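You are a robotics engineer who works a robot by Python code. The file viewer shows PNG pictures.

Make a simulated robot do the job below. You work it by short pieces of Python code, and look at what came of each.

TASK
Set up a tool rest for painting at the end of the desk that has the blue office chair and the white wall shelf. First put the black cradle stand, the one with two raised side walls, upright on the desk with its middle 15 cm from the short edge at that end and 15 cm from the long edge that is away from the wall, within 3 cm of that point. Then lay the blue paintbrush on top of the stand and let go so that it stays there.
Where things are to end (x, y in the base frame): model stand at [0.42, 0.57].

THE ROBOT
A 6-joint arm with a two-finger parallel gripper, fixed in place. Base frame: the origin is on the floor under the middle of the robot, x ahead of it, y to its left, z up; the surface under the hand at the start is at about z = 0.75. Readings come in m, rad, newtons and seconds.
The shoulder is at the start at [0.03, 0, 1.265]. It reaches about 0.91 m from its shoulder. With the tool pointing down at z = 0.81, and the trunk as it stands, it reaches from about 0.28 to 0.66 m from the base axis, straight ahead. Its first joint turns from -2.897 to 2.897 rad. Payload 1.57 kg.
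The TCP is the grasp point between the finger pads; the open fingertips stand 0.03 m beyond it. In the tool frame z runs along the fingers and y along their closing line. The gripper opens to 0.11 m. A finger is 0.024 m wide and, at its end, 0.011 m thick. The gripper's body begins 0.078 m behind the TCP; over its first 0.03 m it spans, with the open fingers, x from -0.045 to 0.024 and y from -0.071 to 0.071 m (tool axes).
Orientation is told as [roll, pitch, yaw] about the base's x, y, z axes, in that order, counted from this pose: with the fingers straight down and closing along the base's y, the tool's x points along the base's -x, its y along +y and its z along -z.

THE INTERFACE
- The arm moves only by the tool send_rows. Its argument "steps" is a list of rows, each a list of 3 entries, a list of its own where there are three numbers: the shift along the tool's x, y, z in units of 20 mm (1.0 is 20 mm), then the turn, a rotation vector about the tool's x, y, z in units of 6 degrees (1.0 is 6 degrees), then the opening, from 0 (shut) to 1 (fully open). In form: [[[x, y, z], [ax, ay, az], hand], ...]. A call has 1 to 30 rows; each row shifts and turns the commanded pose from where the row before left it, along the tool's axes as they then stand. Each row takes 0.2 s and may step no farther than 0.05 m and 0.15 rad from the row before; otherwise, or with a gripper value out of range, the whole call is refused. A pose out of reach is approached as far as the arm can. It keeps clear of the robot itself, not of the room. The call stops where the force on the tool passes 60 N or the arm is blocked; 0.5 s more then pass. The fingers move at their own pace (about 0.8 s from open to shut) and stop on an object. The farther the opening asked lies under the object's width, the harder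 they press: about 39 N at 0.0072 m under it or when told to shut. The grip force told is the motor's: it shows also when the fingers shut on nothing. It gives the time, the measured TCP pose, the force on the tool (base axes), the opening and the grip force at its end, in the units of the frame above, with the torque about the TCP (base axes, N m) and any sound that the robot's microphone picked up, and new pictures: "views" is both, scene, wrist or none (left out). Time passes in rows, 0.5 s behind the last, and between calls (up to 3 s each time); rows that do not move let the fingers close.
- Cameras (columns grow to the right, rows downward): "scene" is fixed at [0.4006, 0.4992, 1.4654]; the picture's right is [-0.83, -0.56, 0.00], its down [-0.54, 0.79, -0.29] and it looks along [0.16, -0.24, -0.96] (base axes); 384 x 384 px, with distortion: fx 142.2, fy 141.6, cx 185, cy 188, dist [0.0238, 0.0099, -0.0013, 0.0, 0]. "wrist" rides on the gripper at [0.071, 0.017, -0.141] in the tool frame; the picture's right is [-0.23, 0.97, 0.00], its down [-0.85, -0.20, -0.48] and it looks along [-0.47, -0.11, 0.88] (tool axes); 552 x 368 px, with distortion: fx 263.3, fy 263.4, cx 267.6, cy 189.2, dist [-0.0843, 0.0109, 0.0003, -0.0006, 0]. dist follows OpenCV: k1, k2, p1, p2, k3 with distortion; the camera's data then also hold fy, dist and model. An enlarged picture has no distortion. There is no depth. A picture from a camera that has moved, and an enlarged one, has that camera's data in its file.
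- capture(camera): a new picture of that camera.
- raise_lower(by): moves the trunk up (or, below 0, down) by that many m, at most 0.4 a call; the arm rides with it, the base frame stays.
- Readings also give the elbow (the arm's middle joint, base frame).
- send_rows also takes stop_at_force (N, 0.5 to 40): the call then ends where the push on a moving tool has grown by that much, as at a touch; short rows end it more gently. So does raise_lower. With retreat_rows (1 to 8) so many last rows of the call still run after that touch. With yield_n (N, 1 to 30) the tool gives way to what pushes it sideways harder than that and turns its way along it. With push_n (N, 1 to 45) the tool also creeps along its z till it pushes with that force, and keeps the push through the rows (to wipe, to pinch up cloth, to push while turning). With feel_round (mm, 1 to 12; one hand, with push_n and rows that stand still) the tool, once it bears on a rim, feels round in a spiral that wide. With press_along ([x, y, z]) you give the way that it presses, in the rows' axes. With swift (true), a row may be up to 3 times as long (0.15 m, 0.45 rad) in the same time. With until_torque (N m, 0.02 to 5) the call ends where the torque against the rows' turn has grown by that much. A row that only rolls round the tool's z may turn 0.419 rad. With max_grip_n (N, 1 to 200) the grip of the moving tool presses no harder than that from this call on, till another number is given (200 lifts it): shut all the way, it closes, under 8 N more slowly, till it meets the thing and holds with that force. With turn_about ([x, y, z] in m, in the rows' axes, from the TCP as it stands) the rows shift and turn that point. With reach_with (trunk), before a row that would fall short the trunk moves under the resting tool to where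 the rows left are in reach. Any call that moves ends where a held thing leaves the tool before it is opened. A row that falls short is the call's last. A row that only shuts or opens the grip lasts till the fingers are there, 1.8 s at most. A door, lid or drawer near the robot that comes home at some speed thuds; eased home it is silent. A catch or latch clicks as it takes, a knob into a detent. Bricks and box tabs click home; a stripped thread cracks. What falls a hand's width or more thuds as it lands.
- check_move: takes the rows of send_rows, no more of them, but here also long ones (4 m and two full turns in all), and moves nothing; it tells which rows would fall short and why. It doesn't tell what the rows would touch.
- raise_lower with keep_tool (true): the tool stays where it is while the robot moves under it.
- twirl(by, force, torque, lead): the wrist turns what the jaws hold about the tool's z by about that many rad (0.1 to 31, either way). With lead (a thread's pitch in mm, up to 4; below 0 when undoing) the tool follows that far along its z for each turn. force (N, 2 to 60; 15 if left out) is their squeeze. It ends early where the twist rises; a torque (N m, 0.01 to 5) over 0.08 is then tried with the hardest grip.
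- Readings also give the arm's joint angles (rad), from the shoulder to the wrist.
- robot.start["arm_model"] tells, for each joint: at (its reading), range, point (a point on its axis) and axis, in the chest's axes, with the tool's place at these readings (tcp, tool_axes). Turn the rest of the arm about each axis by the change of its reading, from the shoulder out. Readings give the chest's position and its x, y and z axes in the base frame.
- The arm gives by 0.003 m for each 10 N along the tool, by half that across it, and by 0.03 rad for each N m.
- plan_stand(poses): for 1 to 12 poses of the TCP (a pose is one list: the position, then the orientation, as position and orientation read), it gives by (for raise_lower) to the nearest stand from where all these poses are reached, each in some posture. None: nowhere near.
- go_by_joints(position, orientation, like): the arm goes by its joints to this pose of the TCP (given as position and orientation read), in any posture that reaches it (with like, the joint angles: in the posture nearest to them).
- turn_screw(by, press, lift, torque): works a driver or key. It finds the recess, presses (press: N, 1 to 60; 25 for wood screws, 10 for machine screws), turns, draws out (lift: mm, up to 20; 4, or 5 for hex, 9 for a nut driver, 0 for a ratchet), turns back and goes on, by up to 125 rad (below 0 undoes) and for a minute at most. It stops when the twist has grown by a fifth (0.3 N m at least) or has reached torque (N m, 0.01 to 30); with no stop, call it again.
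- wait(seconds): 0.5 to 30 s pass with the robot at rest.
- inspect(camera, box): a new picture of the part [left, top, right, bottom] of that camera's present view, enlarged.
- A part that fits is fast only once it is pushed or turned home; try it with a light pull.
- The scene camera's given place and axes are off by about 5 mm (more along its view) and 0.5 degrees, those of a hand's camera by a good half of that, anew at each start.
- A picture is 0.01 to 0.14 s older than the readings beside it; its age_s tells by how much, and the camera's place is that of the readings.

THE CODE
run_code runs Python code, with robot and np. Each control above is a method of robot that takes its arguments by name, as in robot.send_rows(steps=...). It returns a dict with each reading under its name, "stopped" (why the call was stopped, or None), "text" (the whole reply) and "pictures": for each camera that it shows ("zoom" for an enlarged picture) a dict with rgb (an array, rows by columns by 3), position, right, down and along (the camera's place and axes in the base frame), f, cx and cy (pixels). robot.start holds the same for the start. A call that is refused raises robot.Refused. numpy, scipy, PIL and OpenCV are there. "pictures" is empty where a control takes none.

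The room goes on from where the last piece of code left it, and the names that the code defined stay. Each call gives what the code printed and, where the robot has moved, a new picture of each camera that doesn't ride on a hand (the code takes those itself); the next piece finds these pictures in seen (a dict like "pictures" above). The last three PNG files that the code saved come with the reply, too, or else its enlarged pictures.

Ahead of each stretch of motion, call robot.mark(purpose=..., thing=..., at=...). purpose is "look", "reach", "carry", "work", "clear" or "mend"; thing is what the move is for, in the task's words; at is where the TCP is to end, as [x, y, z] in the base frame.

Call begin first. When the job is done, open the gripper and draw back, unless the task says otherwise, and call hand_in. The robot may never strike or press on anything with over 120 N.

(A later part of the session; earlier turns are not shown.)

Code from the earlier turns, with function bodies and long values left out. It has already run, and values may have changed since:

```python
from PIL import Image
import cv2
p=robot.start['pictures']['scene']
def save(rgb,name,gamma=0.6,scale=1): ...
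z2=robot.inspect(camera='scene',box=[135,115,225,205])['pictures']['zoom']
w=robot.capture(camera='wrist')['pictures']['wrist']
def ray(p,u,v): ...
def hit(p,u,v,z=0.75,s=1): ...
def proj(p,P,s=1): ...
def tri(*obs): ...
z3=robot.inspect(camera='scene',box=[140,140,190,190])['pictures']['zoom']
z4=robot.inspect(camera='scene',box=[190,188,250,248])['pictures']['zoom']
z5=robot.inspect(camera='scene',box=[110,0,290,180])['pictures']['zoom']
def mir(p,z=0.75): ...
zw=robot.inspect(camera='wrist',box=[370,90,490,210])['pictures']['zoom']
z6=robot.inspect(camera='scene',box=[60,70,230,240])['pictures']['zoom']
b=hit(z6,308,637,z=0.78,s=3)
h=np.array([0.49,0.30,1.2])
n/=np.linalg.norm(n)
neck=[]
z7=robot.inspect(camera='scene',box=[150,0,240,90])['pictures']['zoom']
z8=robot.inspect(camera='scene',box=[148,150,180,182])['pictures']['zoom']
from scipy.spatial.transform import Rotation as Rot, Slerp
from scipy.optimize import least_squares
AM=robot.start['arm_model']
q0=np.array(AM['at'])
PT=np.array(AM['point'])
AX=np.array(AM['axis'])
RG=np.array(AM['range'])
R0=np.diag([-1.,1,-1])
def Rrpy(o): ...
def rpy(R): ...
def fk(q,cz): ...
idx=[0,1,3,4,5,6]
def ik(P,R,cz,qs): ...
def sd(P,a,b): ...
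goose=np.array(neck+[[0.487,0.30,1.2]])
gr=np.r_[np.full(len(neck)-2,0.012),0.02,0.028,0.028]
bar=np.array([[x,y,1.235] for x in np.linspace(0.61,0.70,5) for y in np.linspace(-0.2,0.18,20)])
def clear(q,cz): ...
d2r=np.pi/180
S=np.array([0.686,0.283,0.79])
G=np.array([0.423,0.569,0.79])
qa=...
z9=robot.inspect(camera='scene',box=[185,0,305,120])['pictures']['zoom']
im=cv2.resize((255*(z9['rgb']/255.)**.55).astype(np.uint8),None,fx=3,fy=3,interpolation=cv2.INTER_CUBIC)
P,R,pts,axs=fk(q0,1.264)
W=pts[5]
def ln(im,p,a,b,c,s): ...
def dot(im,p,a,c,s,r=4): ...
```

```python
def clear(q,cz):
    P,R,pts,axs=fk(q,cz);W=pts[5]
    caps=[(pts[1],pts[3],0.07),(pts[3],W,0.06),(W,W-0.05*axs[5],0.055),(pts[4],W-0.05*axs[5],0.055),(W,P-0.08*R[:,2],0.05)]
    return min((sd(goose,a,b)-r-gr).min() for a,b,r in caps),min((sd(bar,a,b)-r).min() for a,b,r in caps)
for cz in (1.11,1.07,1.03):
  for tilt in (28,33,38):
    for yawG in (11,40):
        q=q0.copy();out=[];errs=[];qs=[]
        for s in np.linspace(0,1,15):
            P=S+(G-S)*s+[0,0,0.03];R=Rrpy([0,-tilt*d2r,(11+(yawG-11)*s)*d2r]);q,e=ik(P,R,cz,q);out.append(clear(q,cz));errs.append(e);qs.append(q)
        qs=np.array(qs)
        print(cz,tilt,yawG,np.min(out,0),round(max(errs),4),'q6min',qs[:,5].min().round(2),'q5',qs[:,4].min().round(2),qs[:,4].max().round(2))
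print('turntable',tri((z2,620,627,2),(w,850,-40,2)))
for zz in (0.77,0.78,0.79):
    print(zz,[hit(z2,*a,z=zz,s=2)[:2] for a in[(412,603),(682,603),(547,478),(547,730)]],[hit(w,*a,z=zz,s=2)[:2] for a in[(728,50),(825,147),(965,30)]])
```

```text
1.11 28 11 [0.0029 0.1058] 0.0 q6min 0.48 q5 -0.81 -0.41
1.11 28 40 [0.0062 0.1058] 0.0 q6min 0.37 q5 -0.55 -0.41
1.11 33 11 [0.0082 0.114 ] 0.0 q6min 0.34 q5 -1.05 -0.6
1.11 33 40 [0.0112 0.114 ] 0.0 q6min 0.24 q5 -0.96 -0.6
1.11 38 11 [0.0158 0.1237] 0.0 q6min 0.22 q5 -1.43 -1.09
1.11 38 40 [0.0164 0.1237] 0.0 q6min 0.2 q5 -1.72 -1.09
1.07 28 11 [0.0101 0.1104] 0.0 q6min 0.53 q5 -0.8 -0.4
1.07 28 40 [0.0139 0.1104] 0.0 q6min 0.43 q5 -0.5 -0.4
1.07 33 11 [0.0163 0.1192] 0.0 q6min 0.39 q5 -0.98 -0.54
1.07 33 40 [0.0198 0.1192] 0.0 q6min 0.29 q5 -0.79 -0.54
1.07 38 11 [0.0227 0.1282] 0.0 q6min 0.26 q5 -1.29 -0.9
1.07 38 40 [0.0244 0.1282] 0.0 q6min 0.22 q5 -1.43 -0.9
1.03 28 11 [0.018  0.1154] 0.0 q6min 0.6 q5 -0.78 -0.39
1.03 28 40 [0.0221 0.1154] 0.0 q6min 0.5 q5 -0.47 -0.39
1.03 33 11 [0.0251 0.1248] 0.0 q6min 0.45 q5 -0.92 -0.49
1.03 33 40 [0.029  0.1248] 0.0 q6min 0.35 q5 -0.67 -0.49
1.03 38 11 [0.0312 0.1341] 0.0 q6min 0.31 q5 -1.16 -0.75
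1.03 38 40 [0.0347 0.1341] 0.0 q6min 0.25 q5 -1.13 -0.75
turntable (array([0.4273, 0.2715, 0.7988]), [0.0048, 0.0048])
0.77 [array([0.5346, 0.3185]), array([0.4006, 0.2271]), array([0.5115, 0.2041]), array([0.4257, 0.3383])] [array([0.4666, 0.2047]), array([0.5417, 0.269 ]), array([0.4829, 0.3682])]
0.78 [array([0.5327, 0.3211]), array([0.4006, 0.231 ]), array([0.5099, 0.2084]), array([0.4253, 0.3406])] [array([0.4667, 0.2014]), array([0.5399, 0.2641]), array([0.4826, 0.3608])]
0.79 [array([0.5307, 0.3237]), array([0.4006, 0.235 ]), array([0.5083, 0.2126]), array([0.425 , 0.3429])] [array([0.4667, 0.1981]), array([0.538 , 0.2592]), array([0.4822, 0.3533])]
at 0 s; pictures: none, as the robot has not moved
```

```python
def show(r):
    global last
    last=r
    print({k:(np.round(r[k],4).tolist() if r[k] is not None and not isinstance(r[k],str) else r[k]) for k in ('t','stopped','position','orientation','contact_force','moment','opening','grasp_force','joint angles','chest position') if k in r})
    if 'sound' in r['text'].lower(): print(r['text'])
robot.mark(purpose='reach',thing='black cradle stand',at=[0.686,0.283,0.792])
show(robot.raise_lower(by=-0.125))
if not last['stopped']:
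    show(robot.raise_lower(by=-0.12,keep_tool=True))
w2=robot.capture(camera='wrist')['pictures']['wrist'];save(w2['rgb'],'a.png',scale=2)
s2=robot.inspect(camera='scene',box=[120,30,330,240])['pictures']['zoom'];save(s2['rgb'],'b.png',scale=3)
```

```text
{'t': 2.1, 'stopped': None, 'position': [0.5393, 0.0579, 0.9016], 'orientation': [0.0, 0.001, 0.0], 'contact_force': [-0.4, 0.3, 0.0], 'moment': [-0.01, 0.01, 0.0], 'opening': 0.1099, 'grasp_force': 0.1, 'joint angles': [-0.112, 0.801, 0.0, 1.6, -0.225, 0.862, -0.113], 'chest position': [0.0009, 0.0004, 1.1405]}
{'t': 4.5, 'stopped': None, 'position': [0.5393, 0.058, 0.9015], 'orientation': [0.0, 0.001, 0.0], 'contact_force': [0.2, -0.4, -0.3], 'moment': [-0.02, -0.01, -0.01], 'opening': 0.1099, 'grasp_force': 0.0, 'joint angles': [-0.112, 0.602, 0.0, 1.529, -0.325, 1.185, -0.211], 'chest position': [-0.0001, -0.0016, 1.0202]}
at 5 s; pictures: scene, a.png, b.png
```

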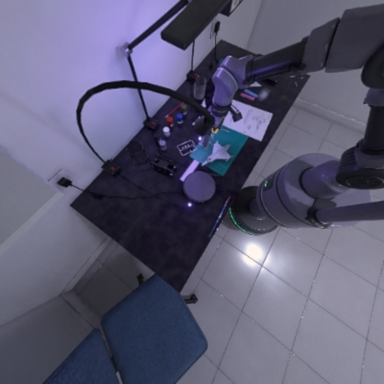

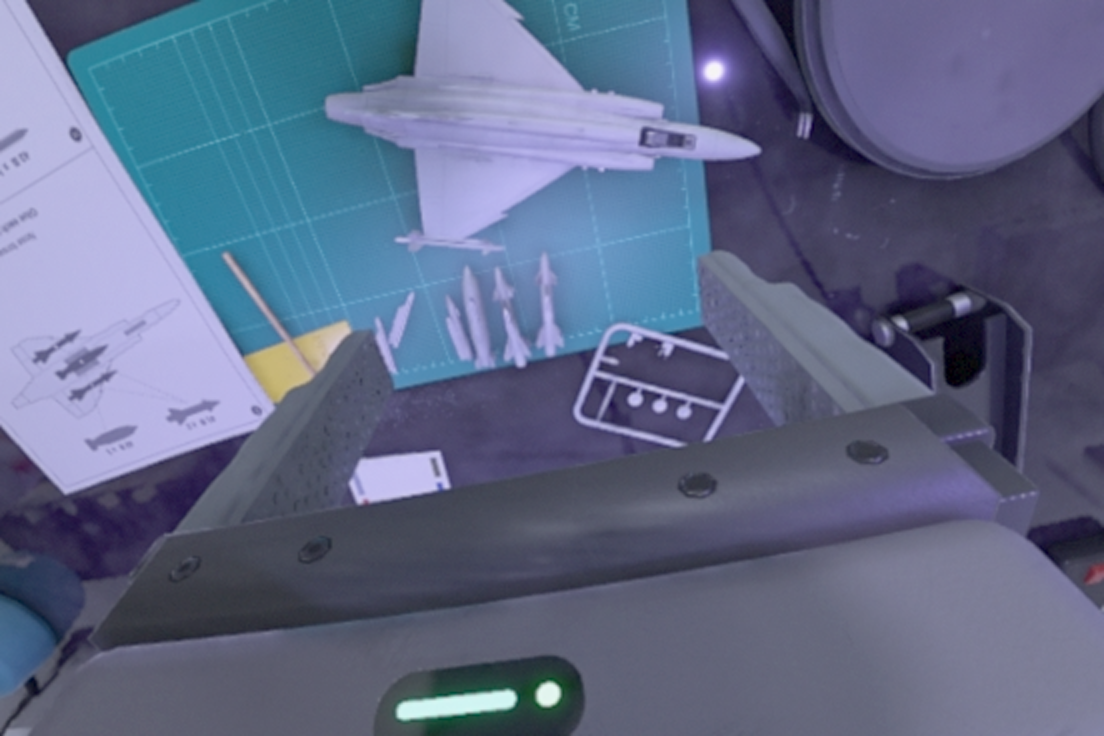

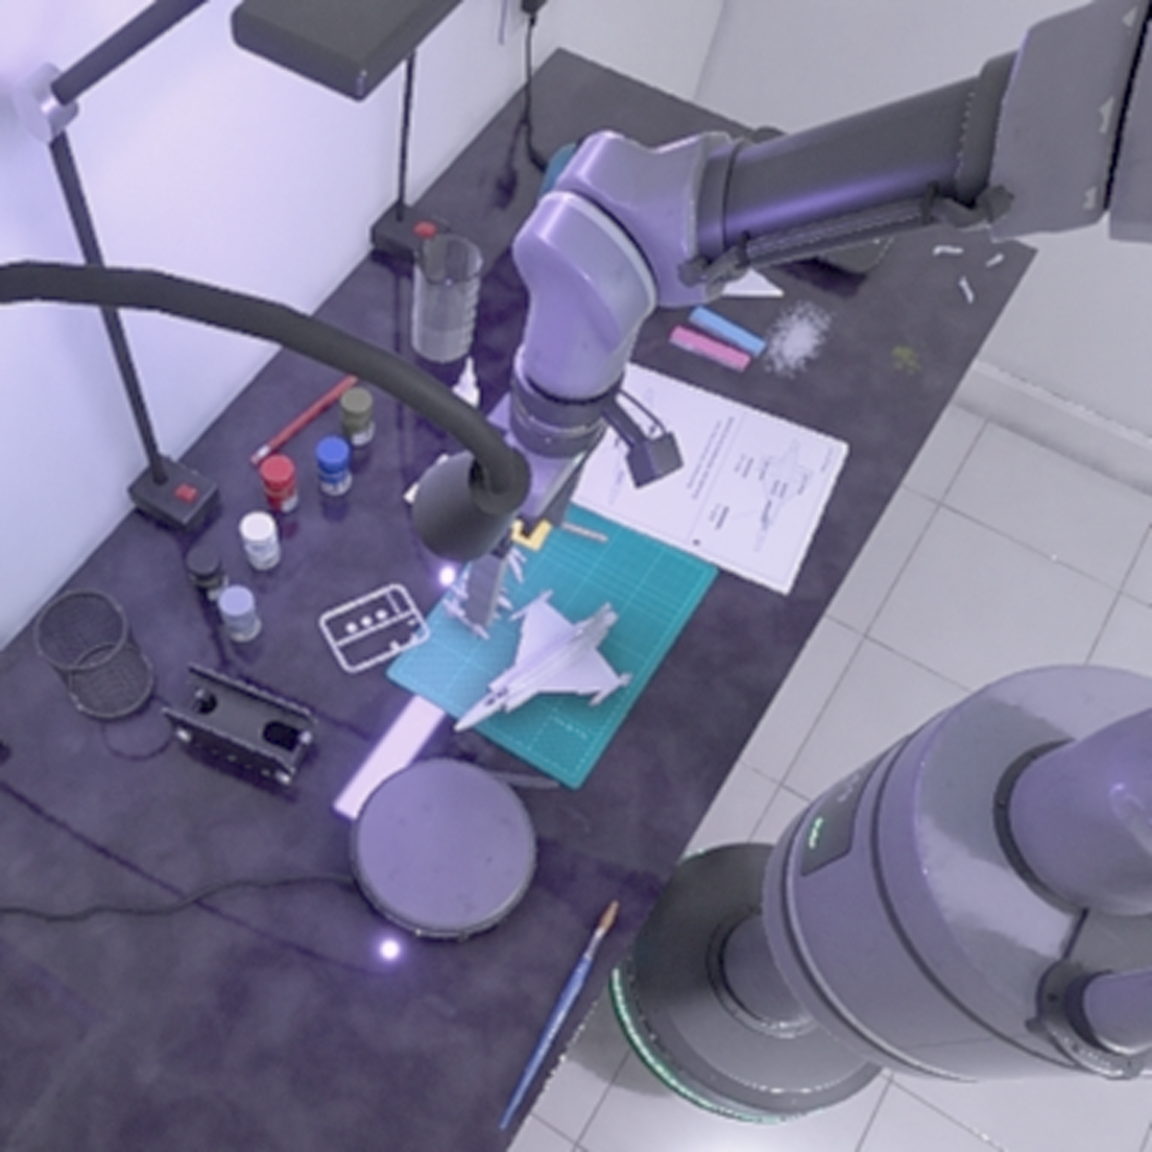

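```python
def cur(): return np.array(last['position']),Rrpy(last['orientation'])
q=np.array(last['joint angles']);cz=last['chest position'][2]
im=cv2.resize((255*(s2['rgb']/255.)**.55).astype(np.uint8),None,fx=3,fy=3,interpolation=cv2.INTER_CUBIC)
P,R,pts,axs=fk(q,cz);W=pts[5]
def ball(im,p,C,r,s,c=(0,255,255)):
    d=C-p['position'];d/=np.linalg.norm(d);e1=np.cross(d,[0,0,1]);e1/=np.linalg.norm(e1);e2=np.cross(d,e1)
    for a in np.linspace(0,2*np.pi,50):dot(im,p,C+r*(np.cos(a)*e1+np.sin(a)*e2),c,s,1)
ln(im,s2,P,W,(255,0,0),3);ln(im,s2,pts[3],W,(0,255,0),3);ln(im,s2,W-0.1*axs[5],W,(255,255,0),3)
ball(im,s2,W,0.055,3);ball(im,s2,W-0.05*axs[5],0.055,3,(255,255,0));ball(im,s2,goose[-1],0.028,3,(255,0,0))
Image.fromarray(im).save('a.png')
for n_,a,b in [('+y top',(466,468),(1030,325)),('+y mid',(493,500),(1008,304)),('+y bot',(499,540),(963,285)),('-y top',(535,340),(932,365)),('-y bot',(564,420),(873,316))]:
    print(n_,tri((z3,*a,2),(w2,*b,2)))
def ease(t): return t*t*(3-2*t)
def bez(C,s):
    C=np.array(C,float)
    while len(C)>1:C=C[:-1]*(1-s)+C[1:]*s
    return C[0]
def path(C,R1,n,g0,g1,rot=(0,1),e=ease):
    P0,Ra=cur();C=[P0]+list(C);rv=Rot.from_matrix(R1@Ra.T).as_rotvec();out=[]
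    for i in range(1,n+1):
        t=i/n;s=e(t);sr=ease(np.clip((t-rot[0])/(rot[1]-rot[0]),0,1))
        out.append((bez(C,s),Rot.from_rotvec(rv*sr).as_matrix()@Ra,g0+(g1-g0)*sr))
    return out
def rows(poses):
    P,R=cur();o=[]
    for P1,R1,g in poses:
        o.append([(R.T@(P1-P)/0.02).tolist(),(Rot.from_matrix(R.T@R1).as_rotvec()/(6*d2r)).tolist(),float(g)]);P,R=P1,R1
    return o
def sim(poses,every=1):
    q=np.array(last['joint angles']);cz=last['chest position'][2]
    for i,(P,R,g) in enumerate(poses):
        q,e=ik(P,R,cz,q)
        if i%every==0 or i==len(poses)-1: print(i,P.round(3),q.round(2),round(e,4),np.round(clear(q,cz),3))
Rg=Rrpy([0,-35*d2r,11*d2r]);S=np.array([0.684,0.284,0.792])
pre=S+np.array([-0.03,-0.006,0.07])
pp=path([[0.61,0.2,0.885],pre],Rg,14,1,0.85)
sim(pp);print(robot.check_move(steps=rows(pp))['text'])
```

```text
+y top (array([0.6221, 0.3003, 0.8111]), [0.0032, 0.0032])
+y mid (array([0.6148, 0.2993, 0.7956]), [0.0017, 0.0017])
+y bot (array([0.616 , 0.2996, 0.7604]), [0.0013, 0.0013])
-y top (array([0.6324, 0.2493, 0.8103]), [0.0014, 0.0014])
-y bot (array([0.6259, 0.2479, 0.7558]), [0.0006, 0.0006])
0 [0.541 0.062 0.901] [-0.12  0.6   0.    1.53 -0.32  1.18 -0.2 ] 0.0 [0.158 0.048]
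1 [0.547 0.074 0.9  ] [-0.14  0.61  0.    1.52 -0.31  1.14 -0.18] 0.0 [0.148 0.05 ]
2 [0.556 0.091 0.898] [-0.17  0.62  0.    1.52 -0.3   1.09 -0.14] 0.0 [0.134 0.051]
3 [0.566 0.112 0.895] [-0.21  0.63  0.    1.51 -0.29  1.03 -0.09] 0.0 [0.117 0.053]
4 [0.578 0.135 0.891] [-0.25  0.65  0.    1.5  -0.28  0.96 -0.04] 0.0 [0.099 0.057]
5 [0.591 0.16  0.888] [-0.29  0.67  0.    1.49 -0.29  0.88  0.03] 0.0 [0.081 0.063]
6 [0.603 0.184 0.883] [-0.33  0.69  0.    1.47 -0.3   0.79  0.1 ] 0.0 [0.066 0.069]
7 [0.615 0.207 0.879] [-0.37  0.71  0.    1.46 -0.32  0.71  0.17] 0.0 [0.054 0.076]
8 [0.626 0.227 0.875] [-0.4   0.74  0.    1.45 -0.36  0.63  0.25] 0.0 [0.046 0.083]
9 [0.636 0.245 0.871] [-0.43  0.76  0.    1.44 -0.4   0.55  0.34] 0.0 [0.041 0.09 ]
10 [0.643 0.259 0.867] [-0.45  0.79  0.    1.43 -0.46  0.49  0.43] 0.0 [0.04  0.098]
11 [0.649 0.269 0.865] [-0.46  0.8   0.    1.42 -0.52  0.45  0.51] 0.0 [0.04  0.104]
12 [0.653 0.276 0.863] [-0.47  0.82  0.    1.42 -0.57  0.42  0.57] 0.0 [0.039 0.108]
13 [0.654 0.278 0.862] [-0.48  0.82  0.    1.41 -0.59  0.41  0.59] 0.0 [0.038 0.11 ]
every row is in reach
at 5 s; pictures: scene, a.png
```

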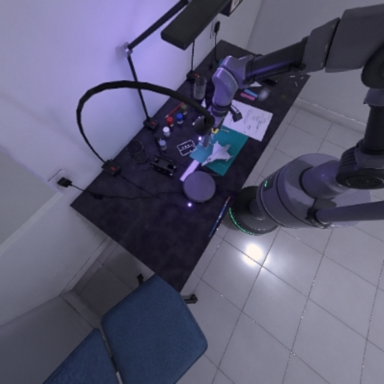

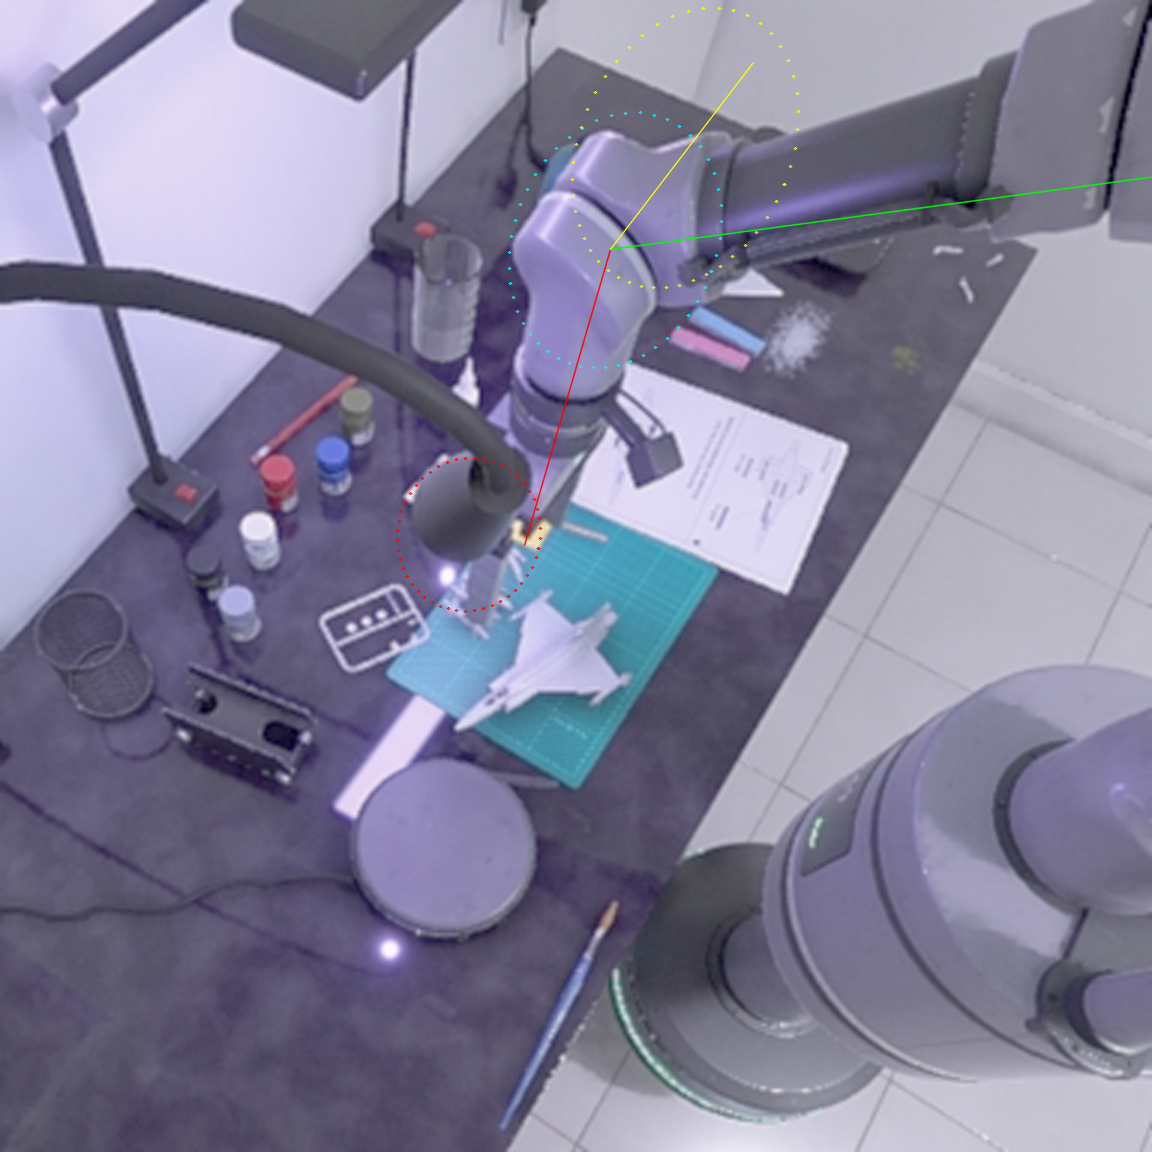

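```python
robot.mark(purpose='reach',thing='black cradle stand',at=S.tolist())
show(robot.send_rows(steps=rows(pp),views='wrist'))
w3=last['pictures']['wrist'];save(w3['rgb'],'a.png',scale=2)
zw3=robot.inspect(camera='wrist',box=[170,70,380,250])['pictures']['zoom'];save(zw3['rgb'],'b.png',scale=2,gamma=.5)
s3=robot.inspect(camera='scene',box=[110,80,270,240])['pictures']['zoom'];save(s3['rgb'],'c.png',scale=2)
```

```text
{'t': 7.8, 'stopped': None, 'position': [0.654, 0.2787, 0.8612], 'orientation': [0.004, -0.61, 0.188], 'contact_force': [0.0, -0.1, -0.2], 'moment': [-0.01, 0.02, 0.02], 'opening': 0.094, 'grasp_force': 0.0, 'joint angles': [-0.476, 0.822, 0.0, 1.41, -0.583, 0.41, 0.588], 'chest position': [-0.0001, -0.0016, 1.0203]}
at 8 s; pictures: scene, a.png, b.png, c.png
```

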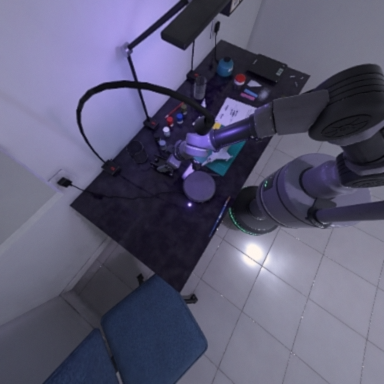

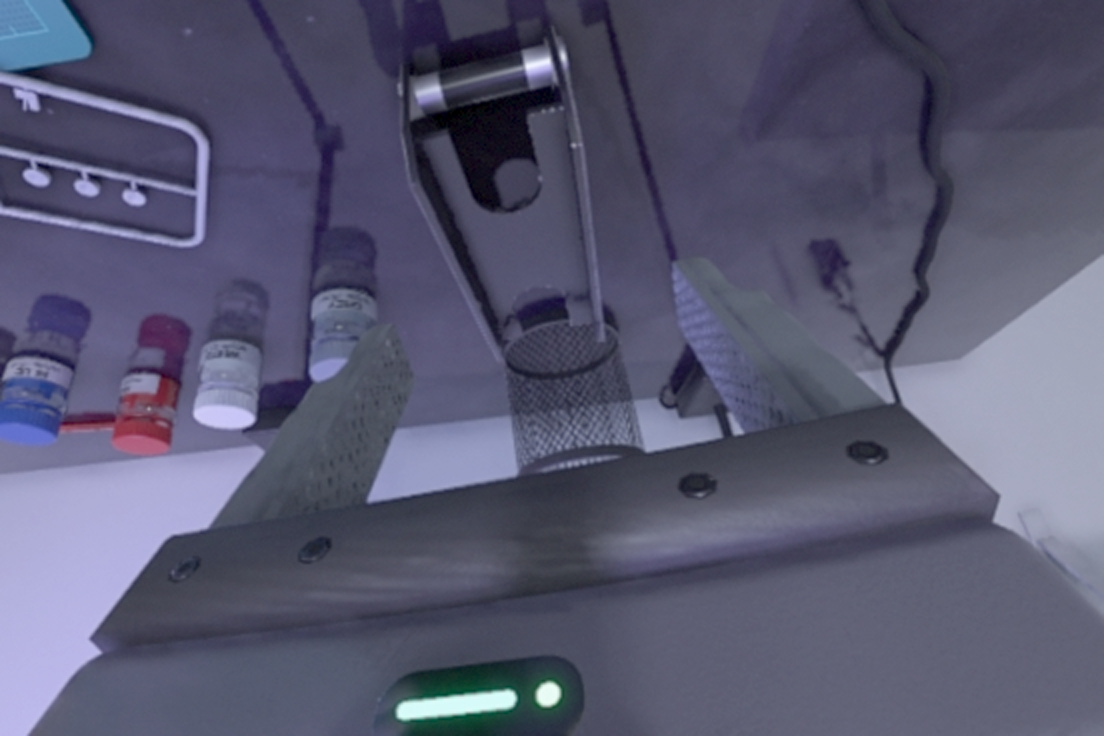

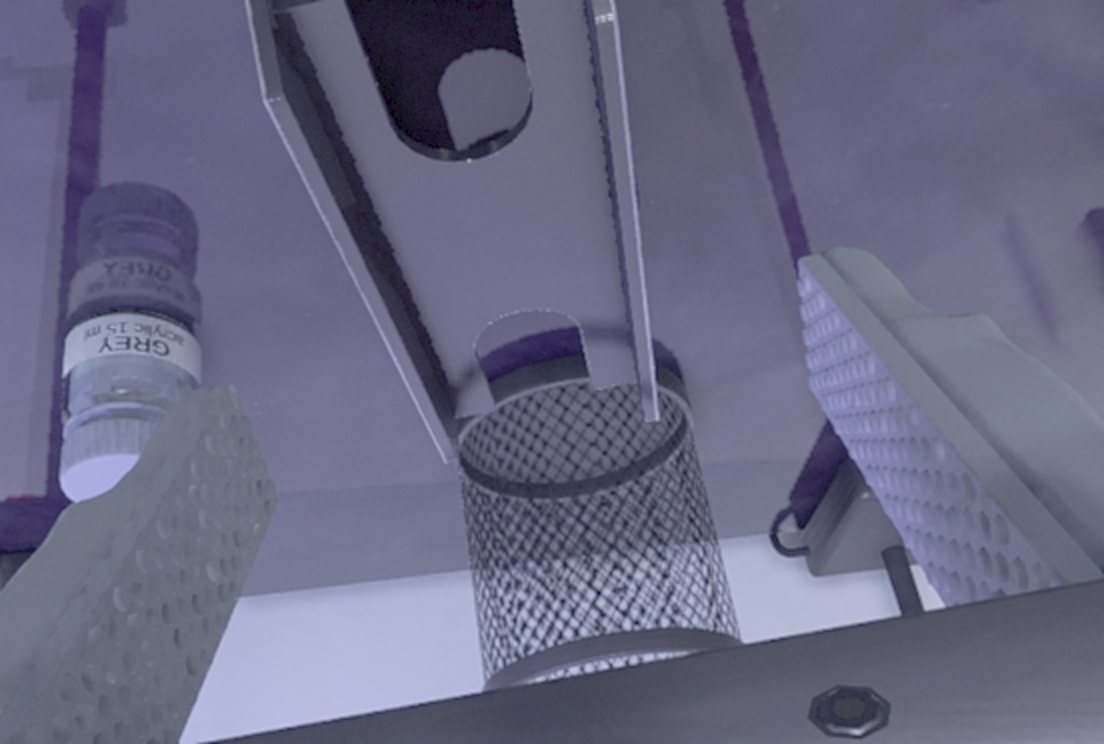

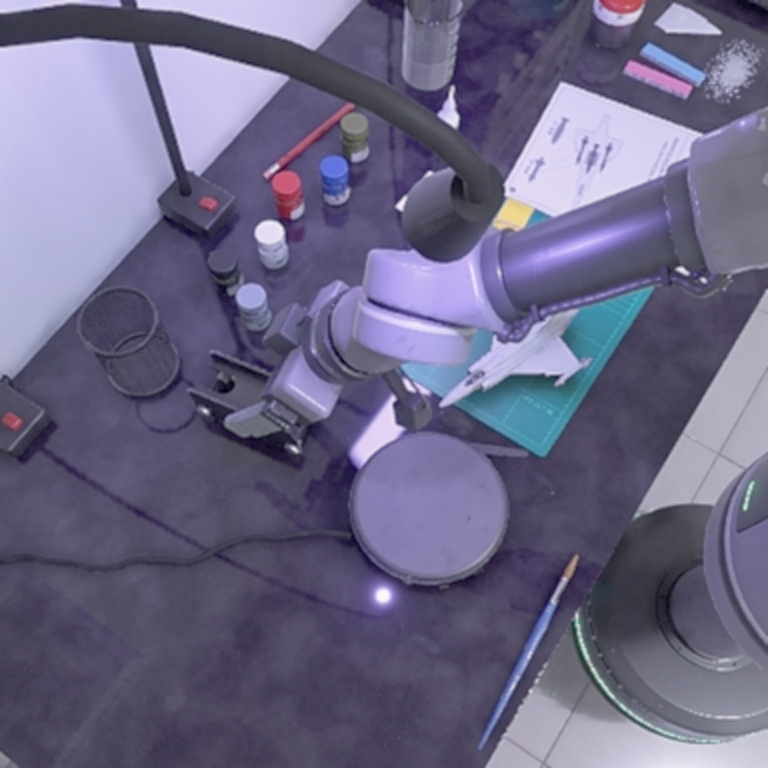

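```python
c={}
for n_,a,b in [('+y near',(805,742),(603,17)),('-y near',(963,444),(273,98)),('+y far',(68,430),(652,419)),('-y far',(237,145),(449,460))]:
    c[n_],e=tri((z8,*a,3),(zw3,*b,2));print(n_,c[n_],e)
print(tri((zw,638,257,2),(zw3,603,17,2)),tri((zw,415,338,2),(zw3,273,98,2)))
for a in '+-':
    d=c[a+'y far']-c[a+'y near'];print(np.degrees(np.arctan2(d[1],d[0])),np.linalg.norm(d))
print(np.mean(list(c.values()),0))
H=[hit(zw3,*b,z=0.807,s=2) for b in [(603,17),(273,98),(652,419),(449,460)]];print(H,np.mean(H,0),[np.degrees(np.arctan2(*(H[i+2]-H[i])[1::-1])) for i in (0,1)])
print('slots',tri((z8,677,575,3),(zw3,468,160,2)),tri((z8,393,425,3),(zw3,527,310,2)))
```

```text
+y near [0.6256 0.2991 0.8026] [0.0027, 0.0027]
-y near [0.6367 0.2474 0.7991] [0.002, 0.002]
+y far [0.7417 0.3197 0.8045] [0.002, 0.002]
-y far [0.7512 0.2688 0.8035] [0.0013, 0.0013]
(array([0.6206, 0.3003, 0.8071]), [0.0013, 0.0013]) (array([0.6301, 0.2505, 0.8059]), [0.0008, 0.0008])
10.05334491680752 0.11787956689184254
10.572008610825328 0.11664288708963318
[0.6888 0.2837 0.8024]
[array([0.6193, 0.2994, 0.807 ]), array([0.6282, 0.2504, 0.807 ]), array([0.735 , 0.3199, 0.807 ]), array([0.7436, 0.2699, 0.807 ])] [0.6815 0.2849 0.807 ] [np.float64(10.037357578637632), np.float64(9.623296000096298)]
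slots (array([0.6648, 0.2807, 0.7863]), [0.0006, 0.0006]) (array([0.7093, 0.2893, 0.7918]), [0.0025, 0.0025])
at 8 s; pictures: none, as the robot has not moved
```

```python
Rg=Rrpy([0,-35*d2r,10.1*d2r]);S=np.array([0.681,0.2837,0.792])
robot.mark(purpose='reach',thing='black cradle stand',at=S.tolist())
pp=path([S],Rg,7,0.85,0.8)
show(robot.send_rows(steps=rows(pp)+[[[0,0,0],[0,0,0],0]],max_grip_n=25,views='wrist'))
w4=last['pictures']['wrist'];save(w4['rgb'],'a.png',scale=2)
s3=robot.inspect(camera='scene',box=[130,130,210,210])['pictures']['zoom'];save(s3['rgb'],'c.png',scale=2)
```

```text
{'t': 9.8, 'stopped': 'stopped in row 7: the force on the tool passed its limit at 62 N (the readings are from after the stop); the commanded pose is now the measured one', 'position': [0.6781, 0.281, 0.8314], 'orientation': [-0.102, -0.633, 0.212], 'contact_force': [0.1, -2.0, 5.9], 'moment': [-0.35, -0.1, -0.02], 'opening': 0.0886, 'grasp_force': 1.0, 'joint angles': [-0.501, 0.946, 0.0, 1.281, -0.833, 0.485, 0.782], 'chest position': [-0.0005, -0.0019, 1.0202]}
at 10 s; hardest force stop 62 N; pictures: scene, a.png, c.png
```

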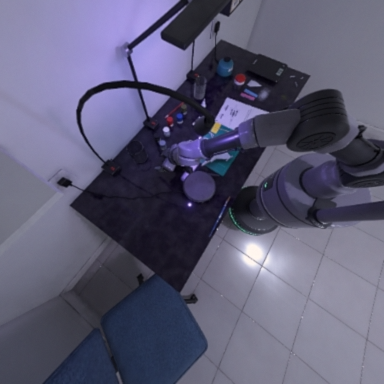

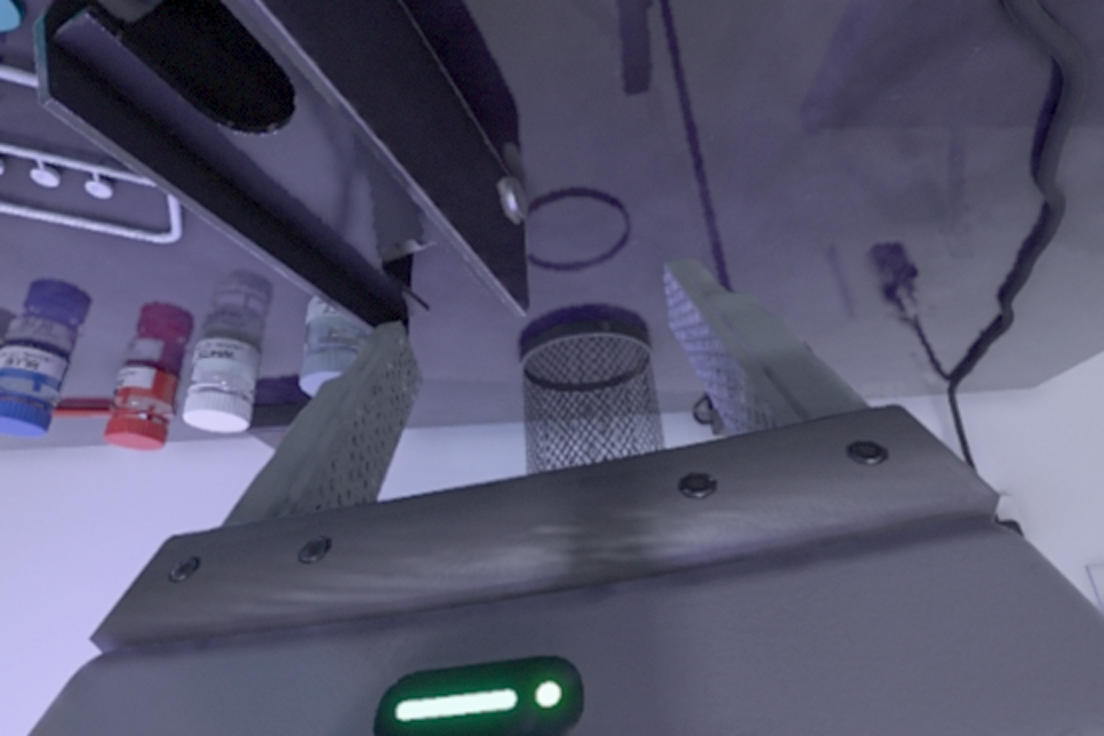

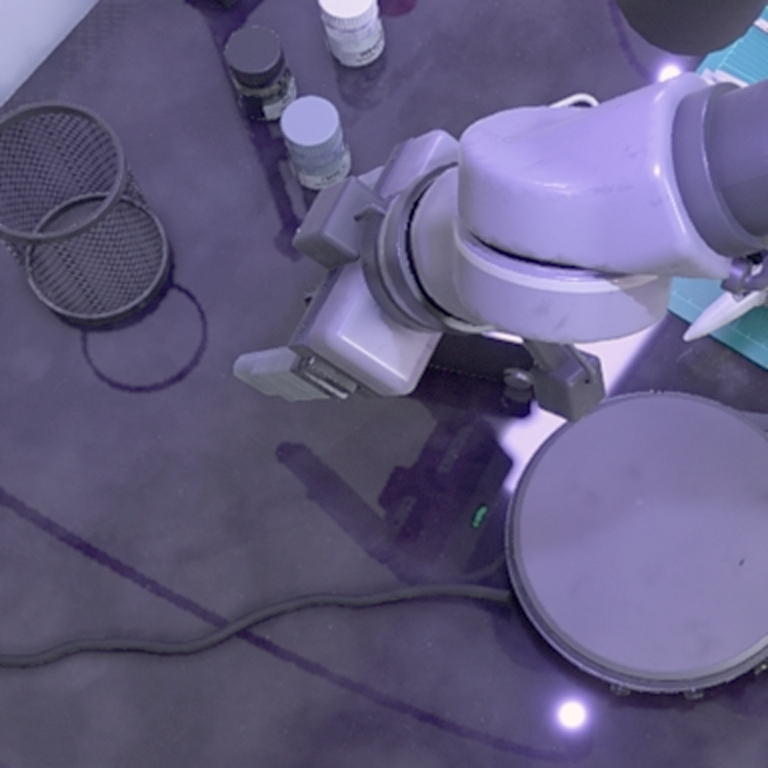

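```python
print(last['text'])
w5=robot.capture(camera='wrist')['pictures']['wrist'];save(w5['rgb'],'a.png',scale=2,gamma=.5)
zw5=robot.inspect(camera='wrist',box=[0,0,300,200])['pictures']['zoom'];save(zw5['rgb'],'b.png',scale=2,gamma=.45)
s5=robot.inspect(camera='scene',box=[148,138,198,188])['pictures']['zoom'];save(s5['rgb'],'c.png',scale=2,gamma=.5)
print([hit(w4,*b,z=0.805,s=2) for b in [(45,100),(255,0),(523,313),(370,330)]],hit(w4,518,150,s=2))
```

```text
t: 9.8
position: [0.6781, 0.281, 0.8314]
orientation: [-0.102, -0.633, 0.212]
contact_force: [0.1, -2.0, 5.9]
moment: [-0.35, -0.1, -0.02]
opening: 0.0886
grasp_force: 1.0
joint angles: [-0.501, 0.946, 0.0, 1.281, -0.833, 0.485, 0.782]
elbow: [0.2913, 0.143, 1.1911]
joints allow a turn about the tool's z of: [2.269, -3.665]
trunk travel left (down, up): [-0.013, 0.577]
chest position: [-0.0005, -0.0019, 1.0202]
chest axes: [[1.0, 0.0, 0.0005], [0.0, 1.0, 0.0003], [-0.0005, -0.0003, 1.0]]
stops so far: 1, the hardest at 62 N
stopped in row 7: the force on the tool passed its limit at 62 N (the readings are from after the stop); the commanded pose is now the measured one
[array([0.5943, 0.1876, 0.805 ]), array([0.5817, 0.2381, 0.805 ]), array([0.687 , 0.2777, 0.805 ]), array([0.6913, 0.2239, 0.805 ])] [0.6668 0.2795 0.75  ]
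at 10 s; pictures: a.png, b.png, c.png
```

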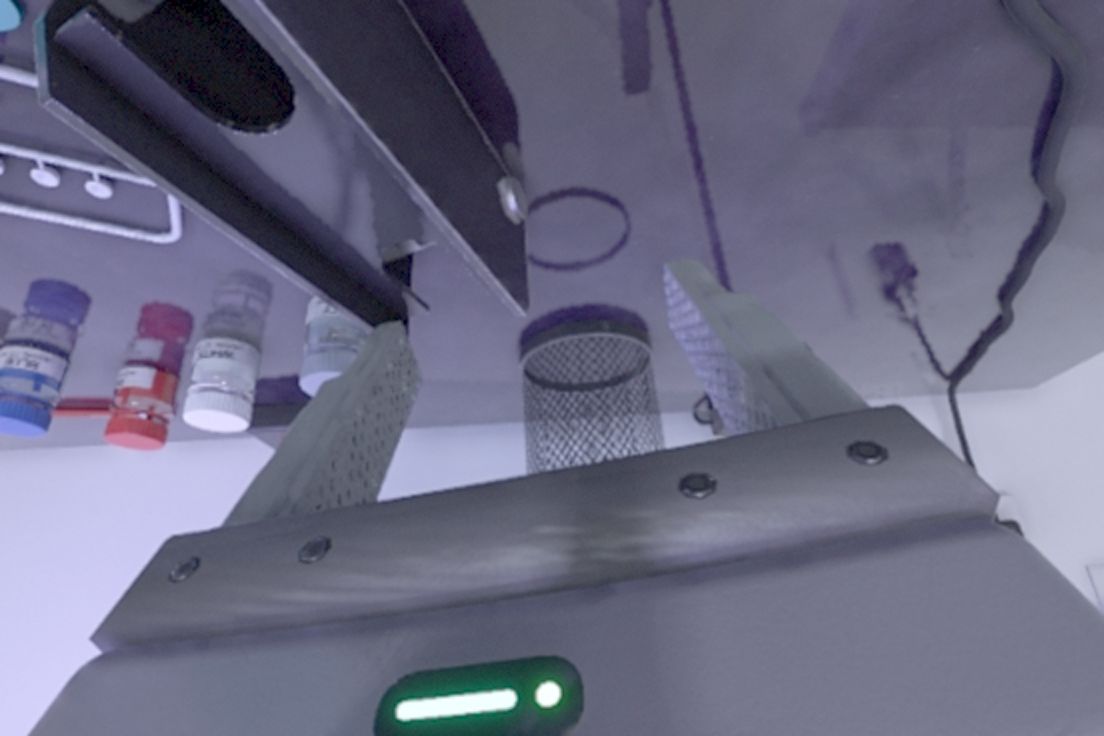

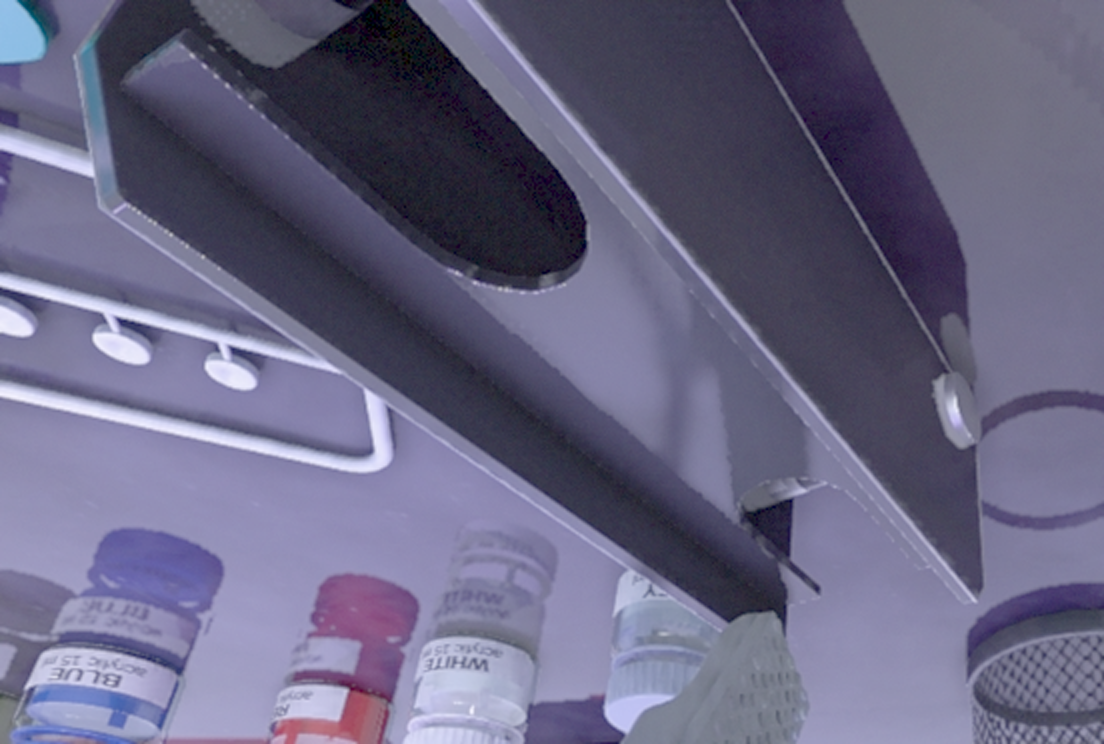

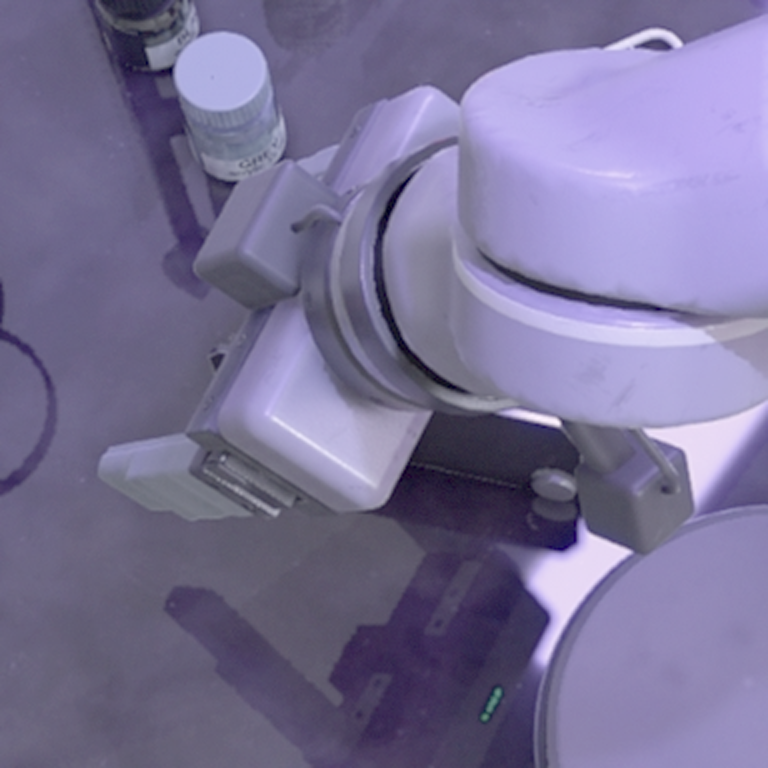

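```python
yaw=20.6*d2r;u=np.array([np.cos(yaw),np.sin(yaw),0])
Rg=Rrpy([0,-35*d2r,yaw]);S=np.array([0.640,0.2325,0.792])
pre=S-0.02*u+[0,0,0.066]
robot.mark(purpose='mend',thing='black cradle stand',at=pre.tolist())
pp=path([[0.675,0.281,0.872],[0.645,0.245,0.866],pre],Rg,10,0.805,0.9,rot=(0.15,1))
sim(pp,2)
show(robot.send_rows(steps=rows(pp),views='wrist'))
w6=last['pictures']['wrist'];save(w6['rgb'],'a.png',scale=2,gamma=.5)
s6=robot.inspect(camera='scene',box=[130,120,220,210])['pictures']['zoom'];save(s6['rgb'],'c.png',scale=2)
```

```text
0 [0.678 0.281 0.835] [-0.5   0.94  0.    1.28 -0.83  0.49  0.78] 0.0 [0.035 0.13 ]
2 [0.673 0.276 0.852] [-0.49  0.89  0.    1.32 -0.78  0.48  0.72] 0.0 [0.031 0.117]
4 [0.657 0.261 0.863] [-0.46  0.81  0.    1.45 -0.66  0.38  0.6 ] 0.0 [0.046 0.107]
6 [0.637 0.24  0.862] [-0.41  0.73  0.    1.59 -0.44  0.26  0.38] 0.0 [0.07  0.119]
8 [0.623 0.227 0.859] [-0.37  0.7   0.    1.67 -0.13  0.18  0.06] 0.0 [0.089 0.137]
9 [0.621 0.225 0.858] [-0.37  0.69  0.    1.68 -0.07  0.18 -0.01] 0.0 [0.091 0.141]
{'t': 12.4, 'stopped': None, 'position': [0.6203, 0.2259, 0.855], 'orientation': [0.023, -0.616, 0.35], 'contact_force': [0.4, 0.2, 0.0], 'moment': [-0.02, -0.03, 0.02], 'opening': 0.0989, 'grasp_force': 0.0, 'joint angles': [-0.358, 0.693, 0.0, 1.693, 0.073, 0.161, -0.145], 'chest position': [-0.0001, -0.0016, 1.0203]}
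at 12 s; pictures: scene, a.png, c.png
```

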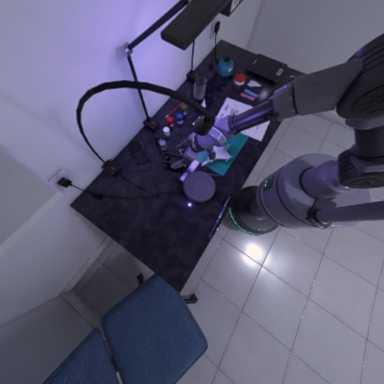

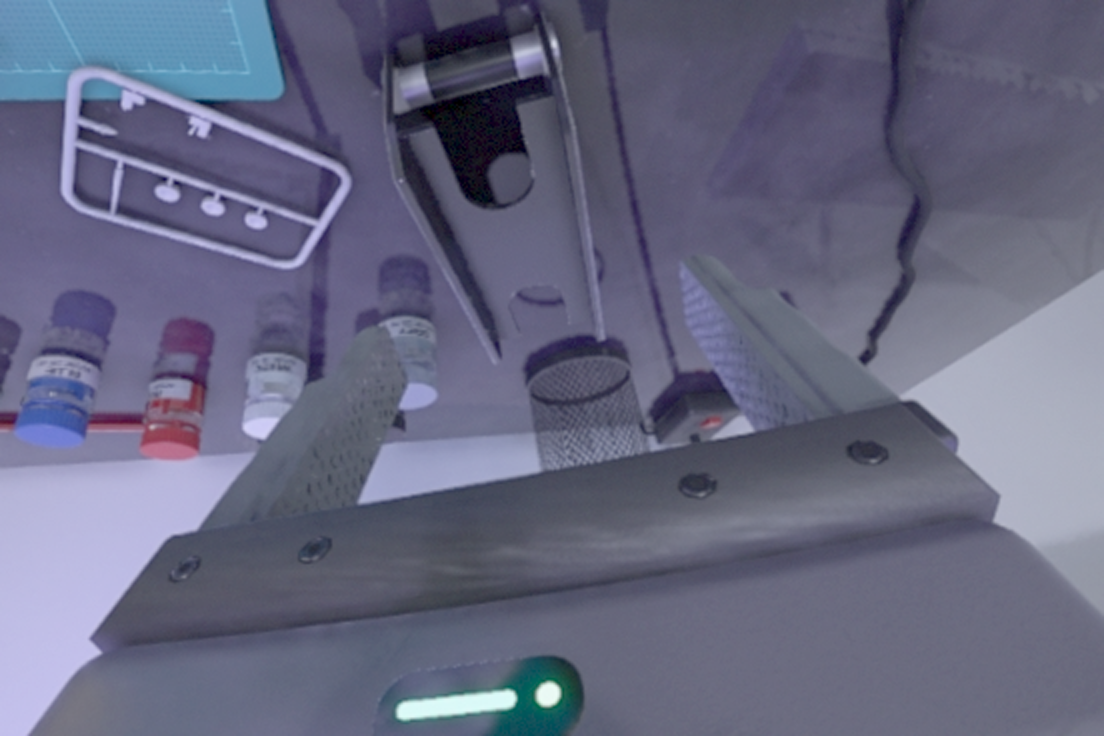

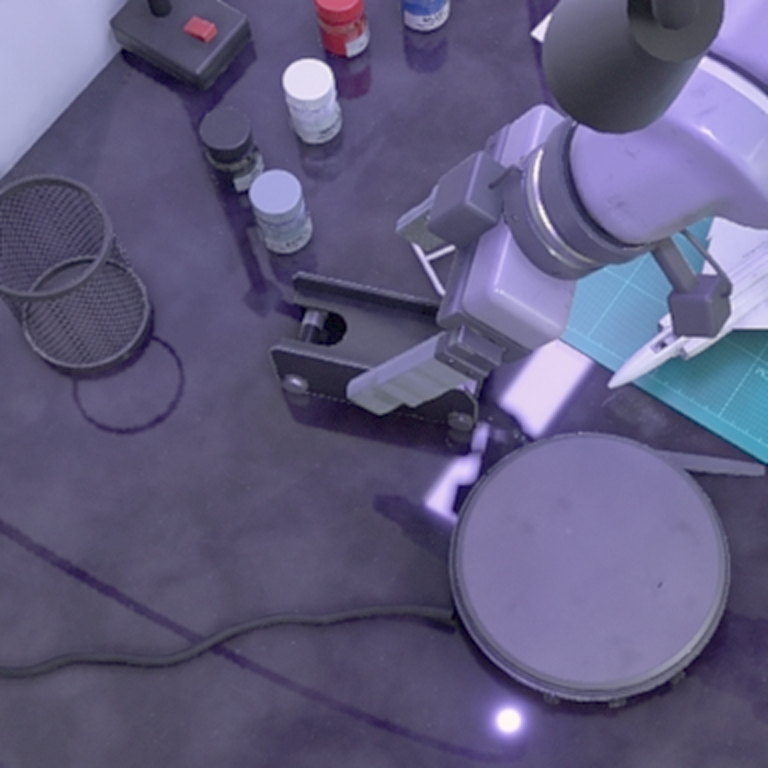

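```python
H=[hit(w6,*b,z=0.805,s=2) for b in [(572,135),(398,180),(601,340),(498,362)]];print(H,np.mean(H,0),[np.degrees(np.arctan2(*(H[i+2]-H[i])[1::-1])) for i in (0,1)])
print(tri((s6,274,347,2),(w6,601,340,2)),tri((s6,297,273,2),(w6,498,362,2)),tri((w4,45,100,2),(w6,398,180,2)))
for tilt in (26,30,33):
    Rg=Rrpy([0,-tilt*d2r,yaw]);print('tilt',tilt)
    pp=path([S],Rg,5,0.9,0.9)
    C=[S+[0,0,.028],[0.64,0.42,0.82],[0.423,0.569,0.82]]
    pp+=[(bez(C,s),Rrpy([0,-tilt*d2r,yaw+(35*d2r-yaw)*s]),0) for s in np.linspace(0,1,11)]
    sim(pp,2)
```

```text
[array([0.5765, 0.237 , 0.805 ]), array([0.5943, 0.1887, 0.805 ]), array([0.6875, 0.2778, 0.805 ]), array([0.7042, 0.2301, 0.805 ])] [0.6406 0.2334 0.805 ] [np.float64(20.187492605522717), np.float64(20.657623002540383)]
(array([0.6934, 0.2784, 0.8031]), [0.0021, 0.0021]) (array([0.713 , 0.2298, 0.8017]), [0.0023, 0.0023]) (array([0.5936, 0.1887, 0.806 ]), [0.0001, 0.0001])
tilt 26
0 [0.622 0.227 0.848] [-0.36  0.72  0.    1.67  0.06  0.18 -0.14] 0.0 [0.095 0.147]
2 [0.633 0.23  0.814] [-0.36  0.83  0.    1.53 -0.06  0.31 -0.09] 0.0 [0.095 0.142]
4 [0.64  0.232 0.792] [-0.37  0.9   0.    1.43 -0.11  0.41 -0.09] 0.0 [0.097 0.143]
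6 [0.638 0.27  0.82 ] [-0.42  0.89  0.    1.37 -0.17  0.51 -0.06] 0.0 [0.065 0.126]
8 [0.62  0.342 0.82 ] [-0.54  0.94  0.    1.26 -0.24  0.57  0.04] 0.0 [0.033 0.143]
10 [0.586 0.41  0.82 ] [-0.66  0.96  0.    1.2  -0.31  0.62  0.14] 0.0 [0.024 0.184]
12 [0.534 0.476 0.82 ] [-0.8   0.98  0.    1.18 -0.38  0.65  0.25] 0.0 [0.054 0.242]
14 [0.464 0.539 0.82 ] [-0.95  0.98  0.    1.16 -0.46  0.68  0.39] 0.0 [0.114 0.312]
15 [0.423 0.569 0.82 ] [-1.03  0.99  0.    1.15 -0.5   0.7   0.47] 0.0 [0.152 0.351]
tilt 30
0 [0.622 0.227 0.848] [-0.36  0.72  0.    1.68  0.07  0.17 -0.14] 0.0 [0.096 0.149]
2 [0.633 0.23  0.814] [-0.36  0.82  0.    1.58 -0.03  0.22 -0.07] 0.0 [0.1  0.15]
4 [0.64  0.232 0.792] [-0.37  0.88  0.    1.51 -0.08  0.26 -0.05] 0.0 [0.104 0.153]
6 [0.638 0.27  0.82 ] [-0.43  0.86  0.    1.45 -0.16  0.36  0.01] 0.0 [0.072 0.137]
8 [0.62  0.342 0.82 ] [-0.54  0.91  0.    1.35 -0.26  0.42  0.13] 0.0 [0.04  0.151]
10 [0.586 0.41  0.82 ] [-0.67  0.93  0.    1.29 -0.35  0.47  0.25] 0.0 [0.031 0.19 ]
12 [0.534 0.476 0.82 ] [-0.8   0.95  0.    1.27 -0.45  0.51  0.4 ] 0.0 [0.06  0.247]
14 [0.464 0.539 0.82 ] [-0.96  0.95  0.    1.25 -0.55  0.55  0.55] 0.0 [0.12  0.318]
15 [0.423 0.569 0.82 ] [-1.04  0.96  0.    1.24 -0.6   0.58  0.63] 0.0 [0.158 0.356]
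tilt 33
0 [0.622 0.227 0.848] [-0.36  0.72  0.    1.68  0.08  0.15 -0.15] 0.0 [0.097 0.15 ]
2 [0.633 0.23  0.814] [-0.36  0.81  0.    1.61 -0.01  0.15 -0.06] 0.0 [0.105 0.156]
4 [0.64  0.232 0.792] [-0.37  0.87  0.    1.56 -0.06  0.15 -0.01] 0.0 [0.109 0.161]
6 [0.638 0.27  0.82 ] [-0.43  0.85  0.    1.5  -0.17  0.25  0.07] 0.0 [0.078 0.145]
8 [0.62  0.342 0.82 ] [-0.55  0.89  0.    1.41 -0.31  0.32  0.23] 0.0 [0.045 0.157]
10 [0.586 0.41  0.82 ] [-0.67  0.92  0.    1.36 -0.42  0.37  0.38] 0.0 [0.036 0.195]
12 [0.534 0.476 0.82 ] [-0.81  0.93  0.    1.33 -0.54  0.41  0.54] 0.0 [0.065 0.252]
14 [0.464 0.539 0.82 ] [-0.96  0.94  0.    1.32 -0.66  0.46  0.71] 0.0 [0.126 0.323]
15 [0.423 0.569 0.82 ] [-1.05  0.94  0.    1.3  -0.71  0.5   0.79] 0.0 [0.163 0.361]
at 12 s; pictures: none, as the robot has not moved
```

```python
yaw=20.4*d2r;Rg=Rrpy([0,-30*d2r,yaw]);S=np.array([0.639,0.2325,0.793])
robot.mark(purpose='reach',thing='black cradle stand',at=S.tolist())
pp=path([S],Rg,12,0.9,0.85,e=lambda t:t)
show(robot.send_rows(steps=rows(pp),stop_at_force=10))
if not last['stopped']:
    show(robot.send_rows(steps=[[[0,0,0],[0,0,0],0]],max_grip_n=25))
w7=robot.capture(camera='wrist')['pictures']['wrist'];save(w7['rgb'],'a.png',scale=2,gamma=.5)
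s7=robot.inspect(camera='scene',box=[130,120,220,210])['pictures']['zoom'];save(s7['rgb'],'c.png',scale=2)
```

```text
{'t': 15.5, 'stopped': None, 'position': [0.6382, 0.2316, 0.7945], 'orientation': [-0.005, -0.518, 0.355], 'contact_force': [-0.9, 0.7, 0.4], 'moment': [0.01, 0.0, 0.0], 'opening': 0.0932, 'grasp_force': 0.0, 'joint angles': [-0.368, 0.876, 0.0, 1.51, -0.112, 0.274, -0.017], 'chest position': [0.0, -0.0016, 1.0203]}
{'t': 17.4, 'stopped': None, 'position': [0.6382, 0.2316, 0.7946], 'orientation': [-0.003, -0.518, 0.355], 'contact_force': [0.4, 1.0, 0.3], 'moment': [0.02, -0.01, -0.03], 'opening': 0.0526, 'grasp_force': 23.0, 'joint angles': [-0.367, 0.876, 0.0, 1.51, -0.106, 0.274, -0.021], 'chest position': [-0.0001, -0.0016, 1.0203]}
at 17 s; pictures: scene, a.png, c.png
```

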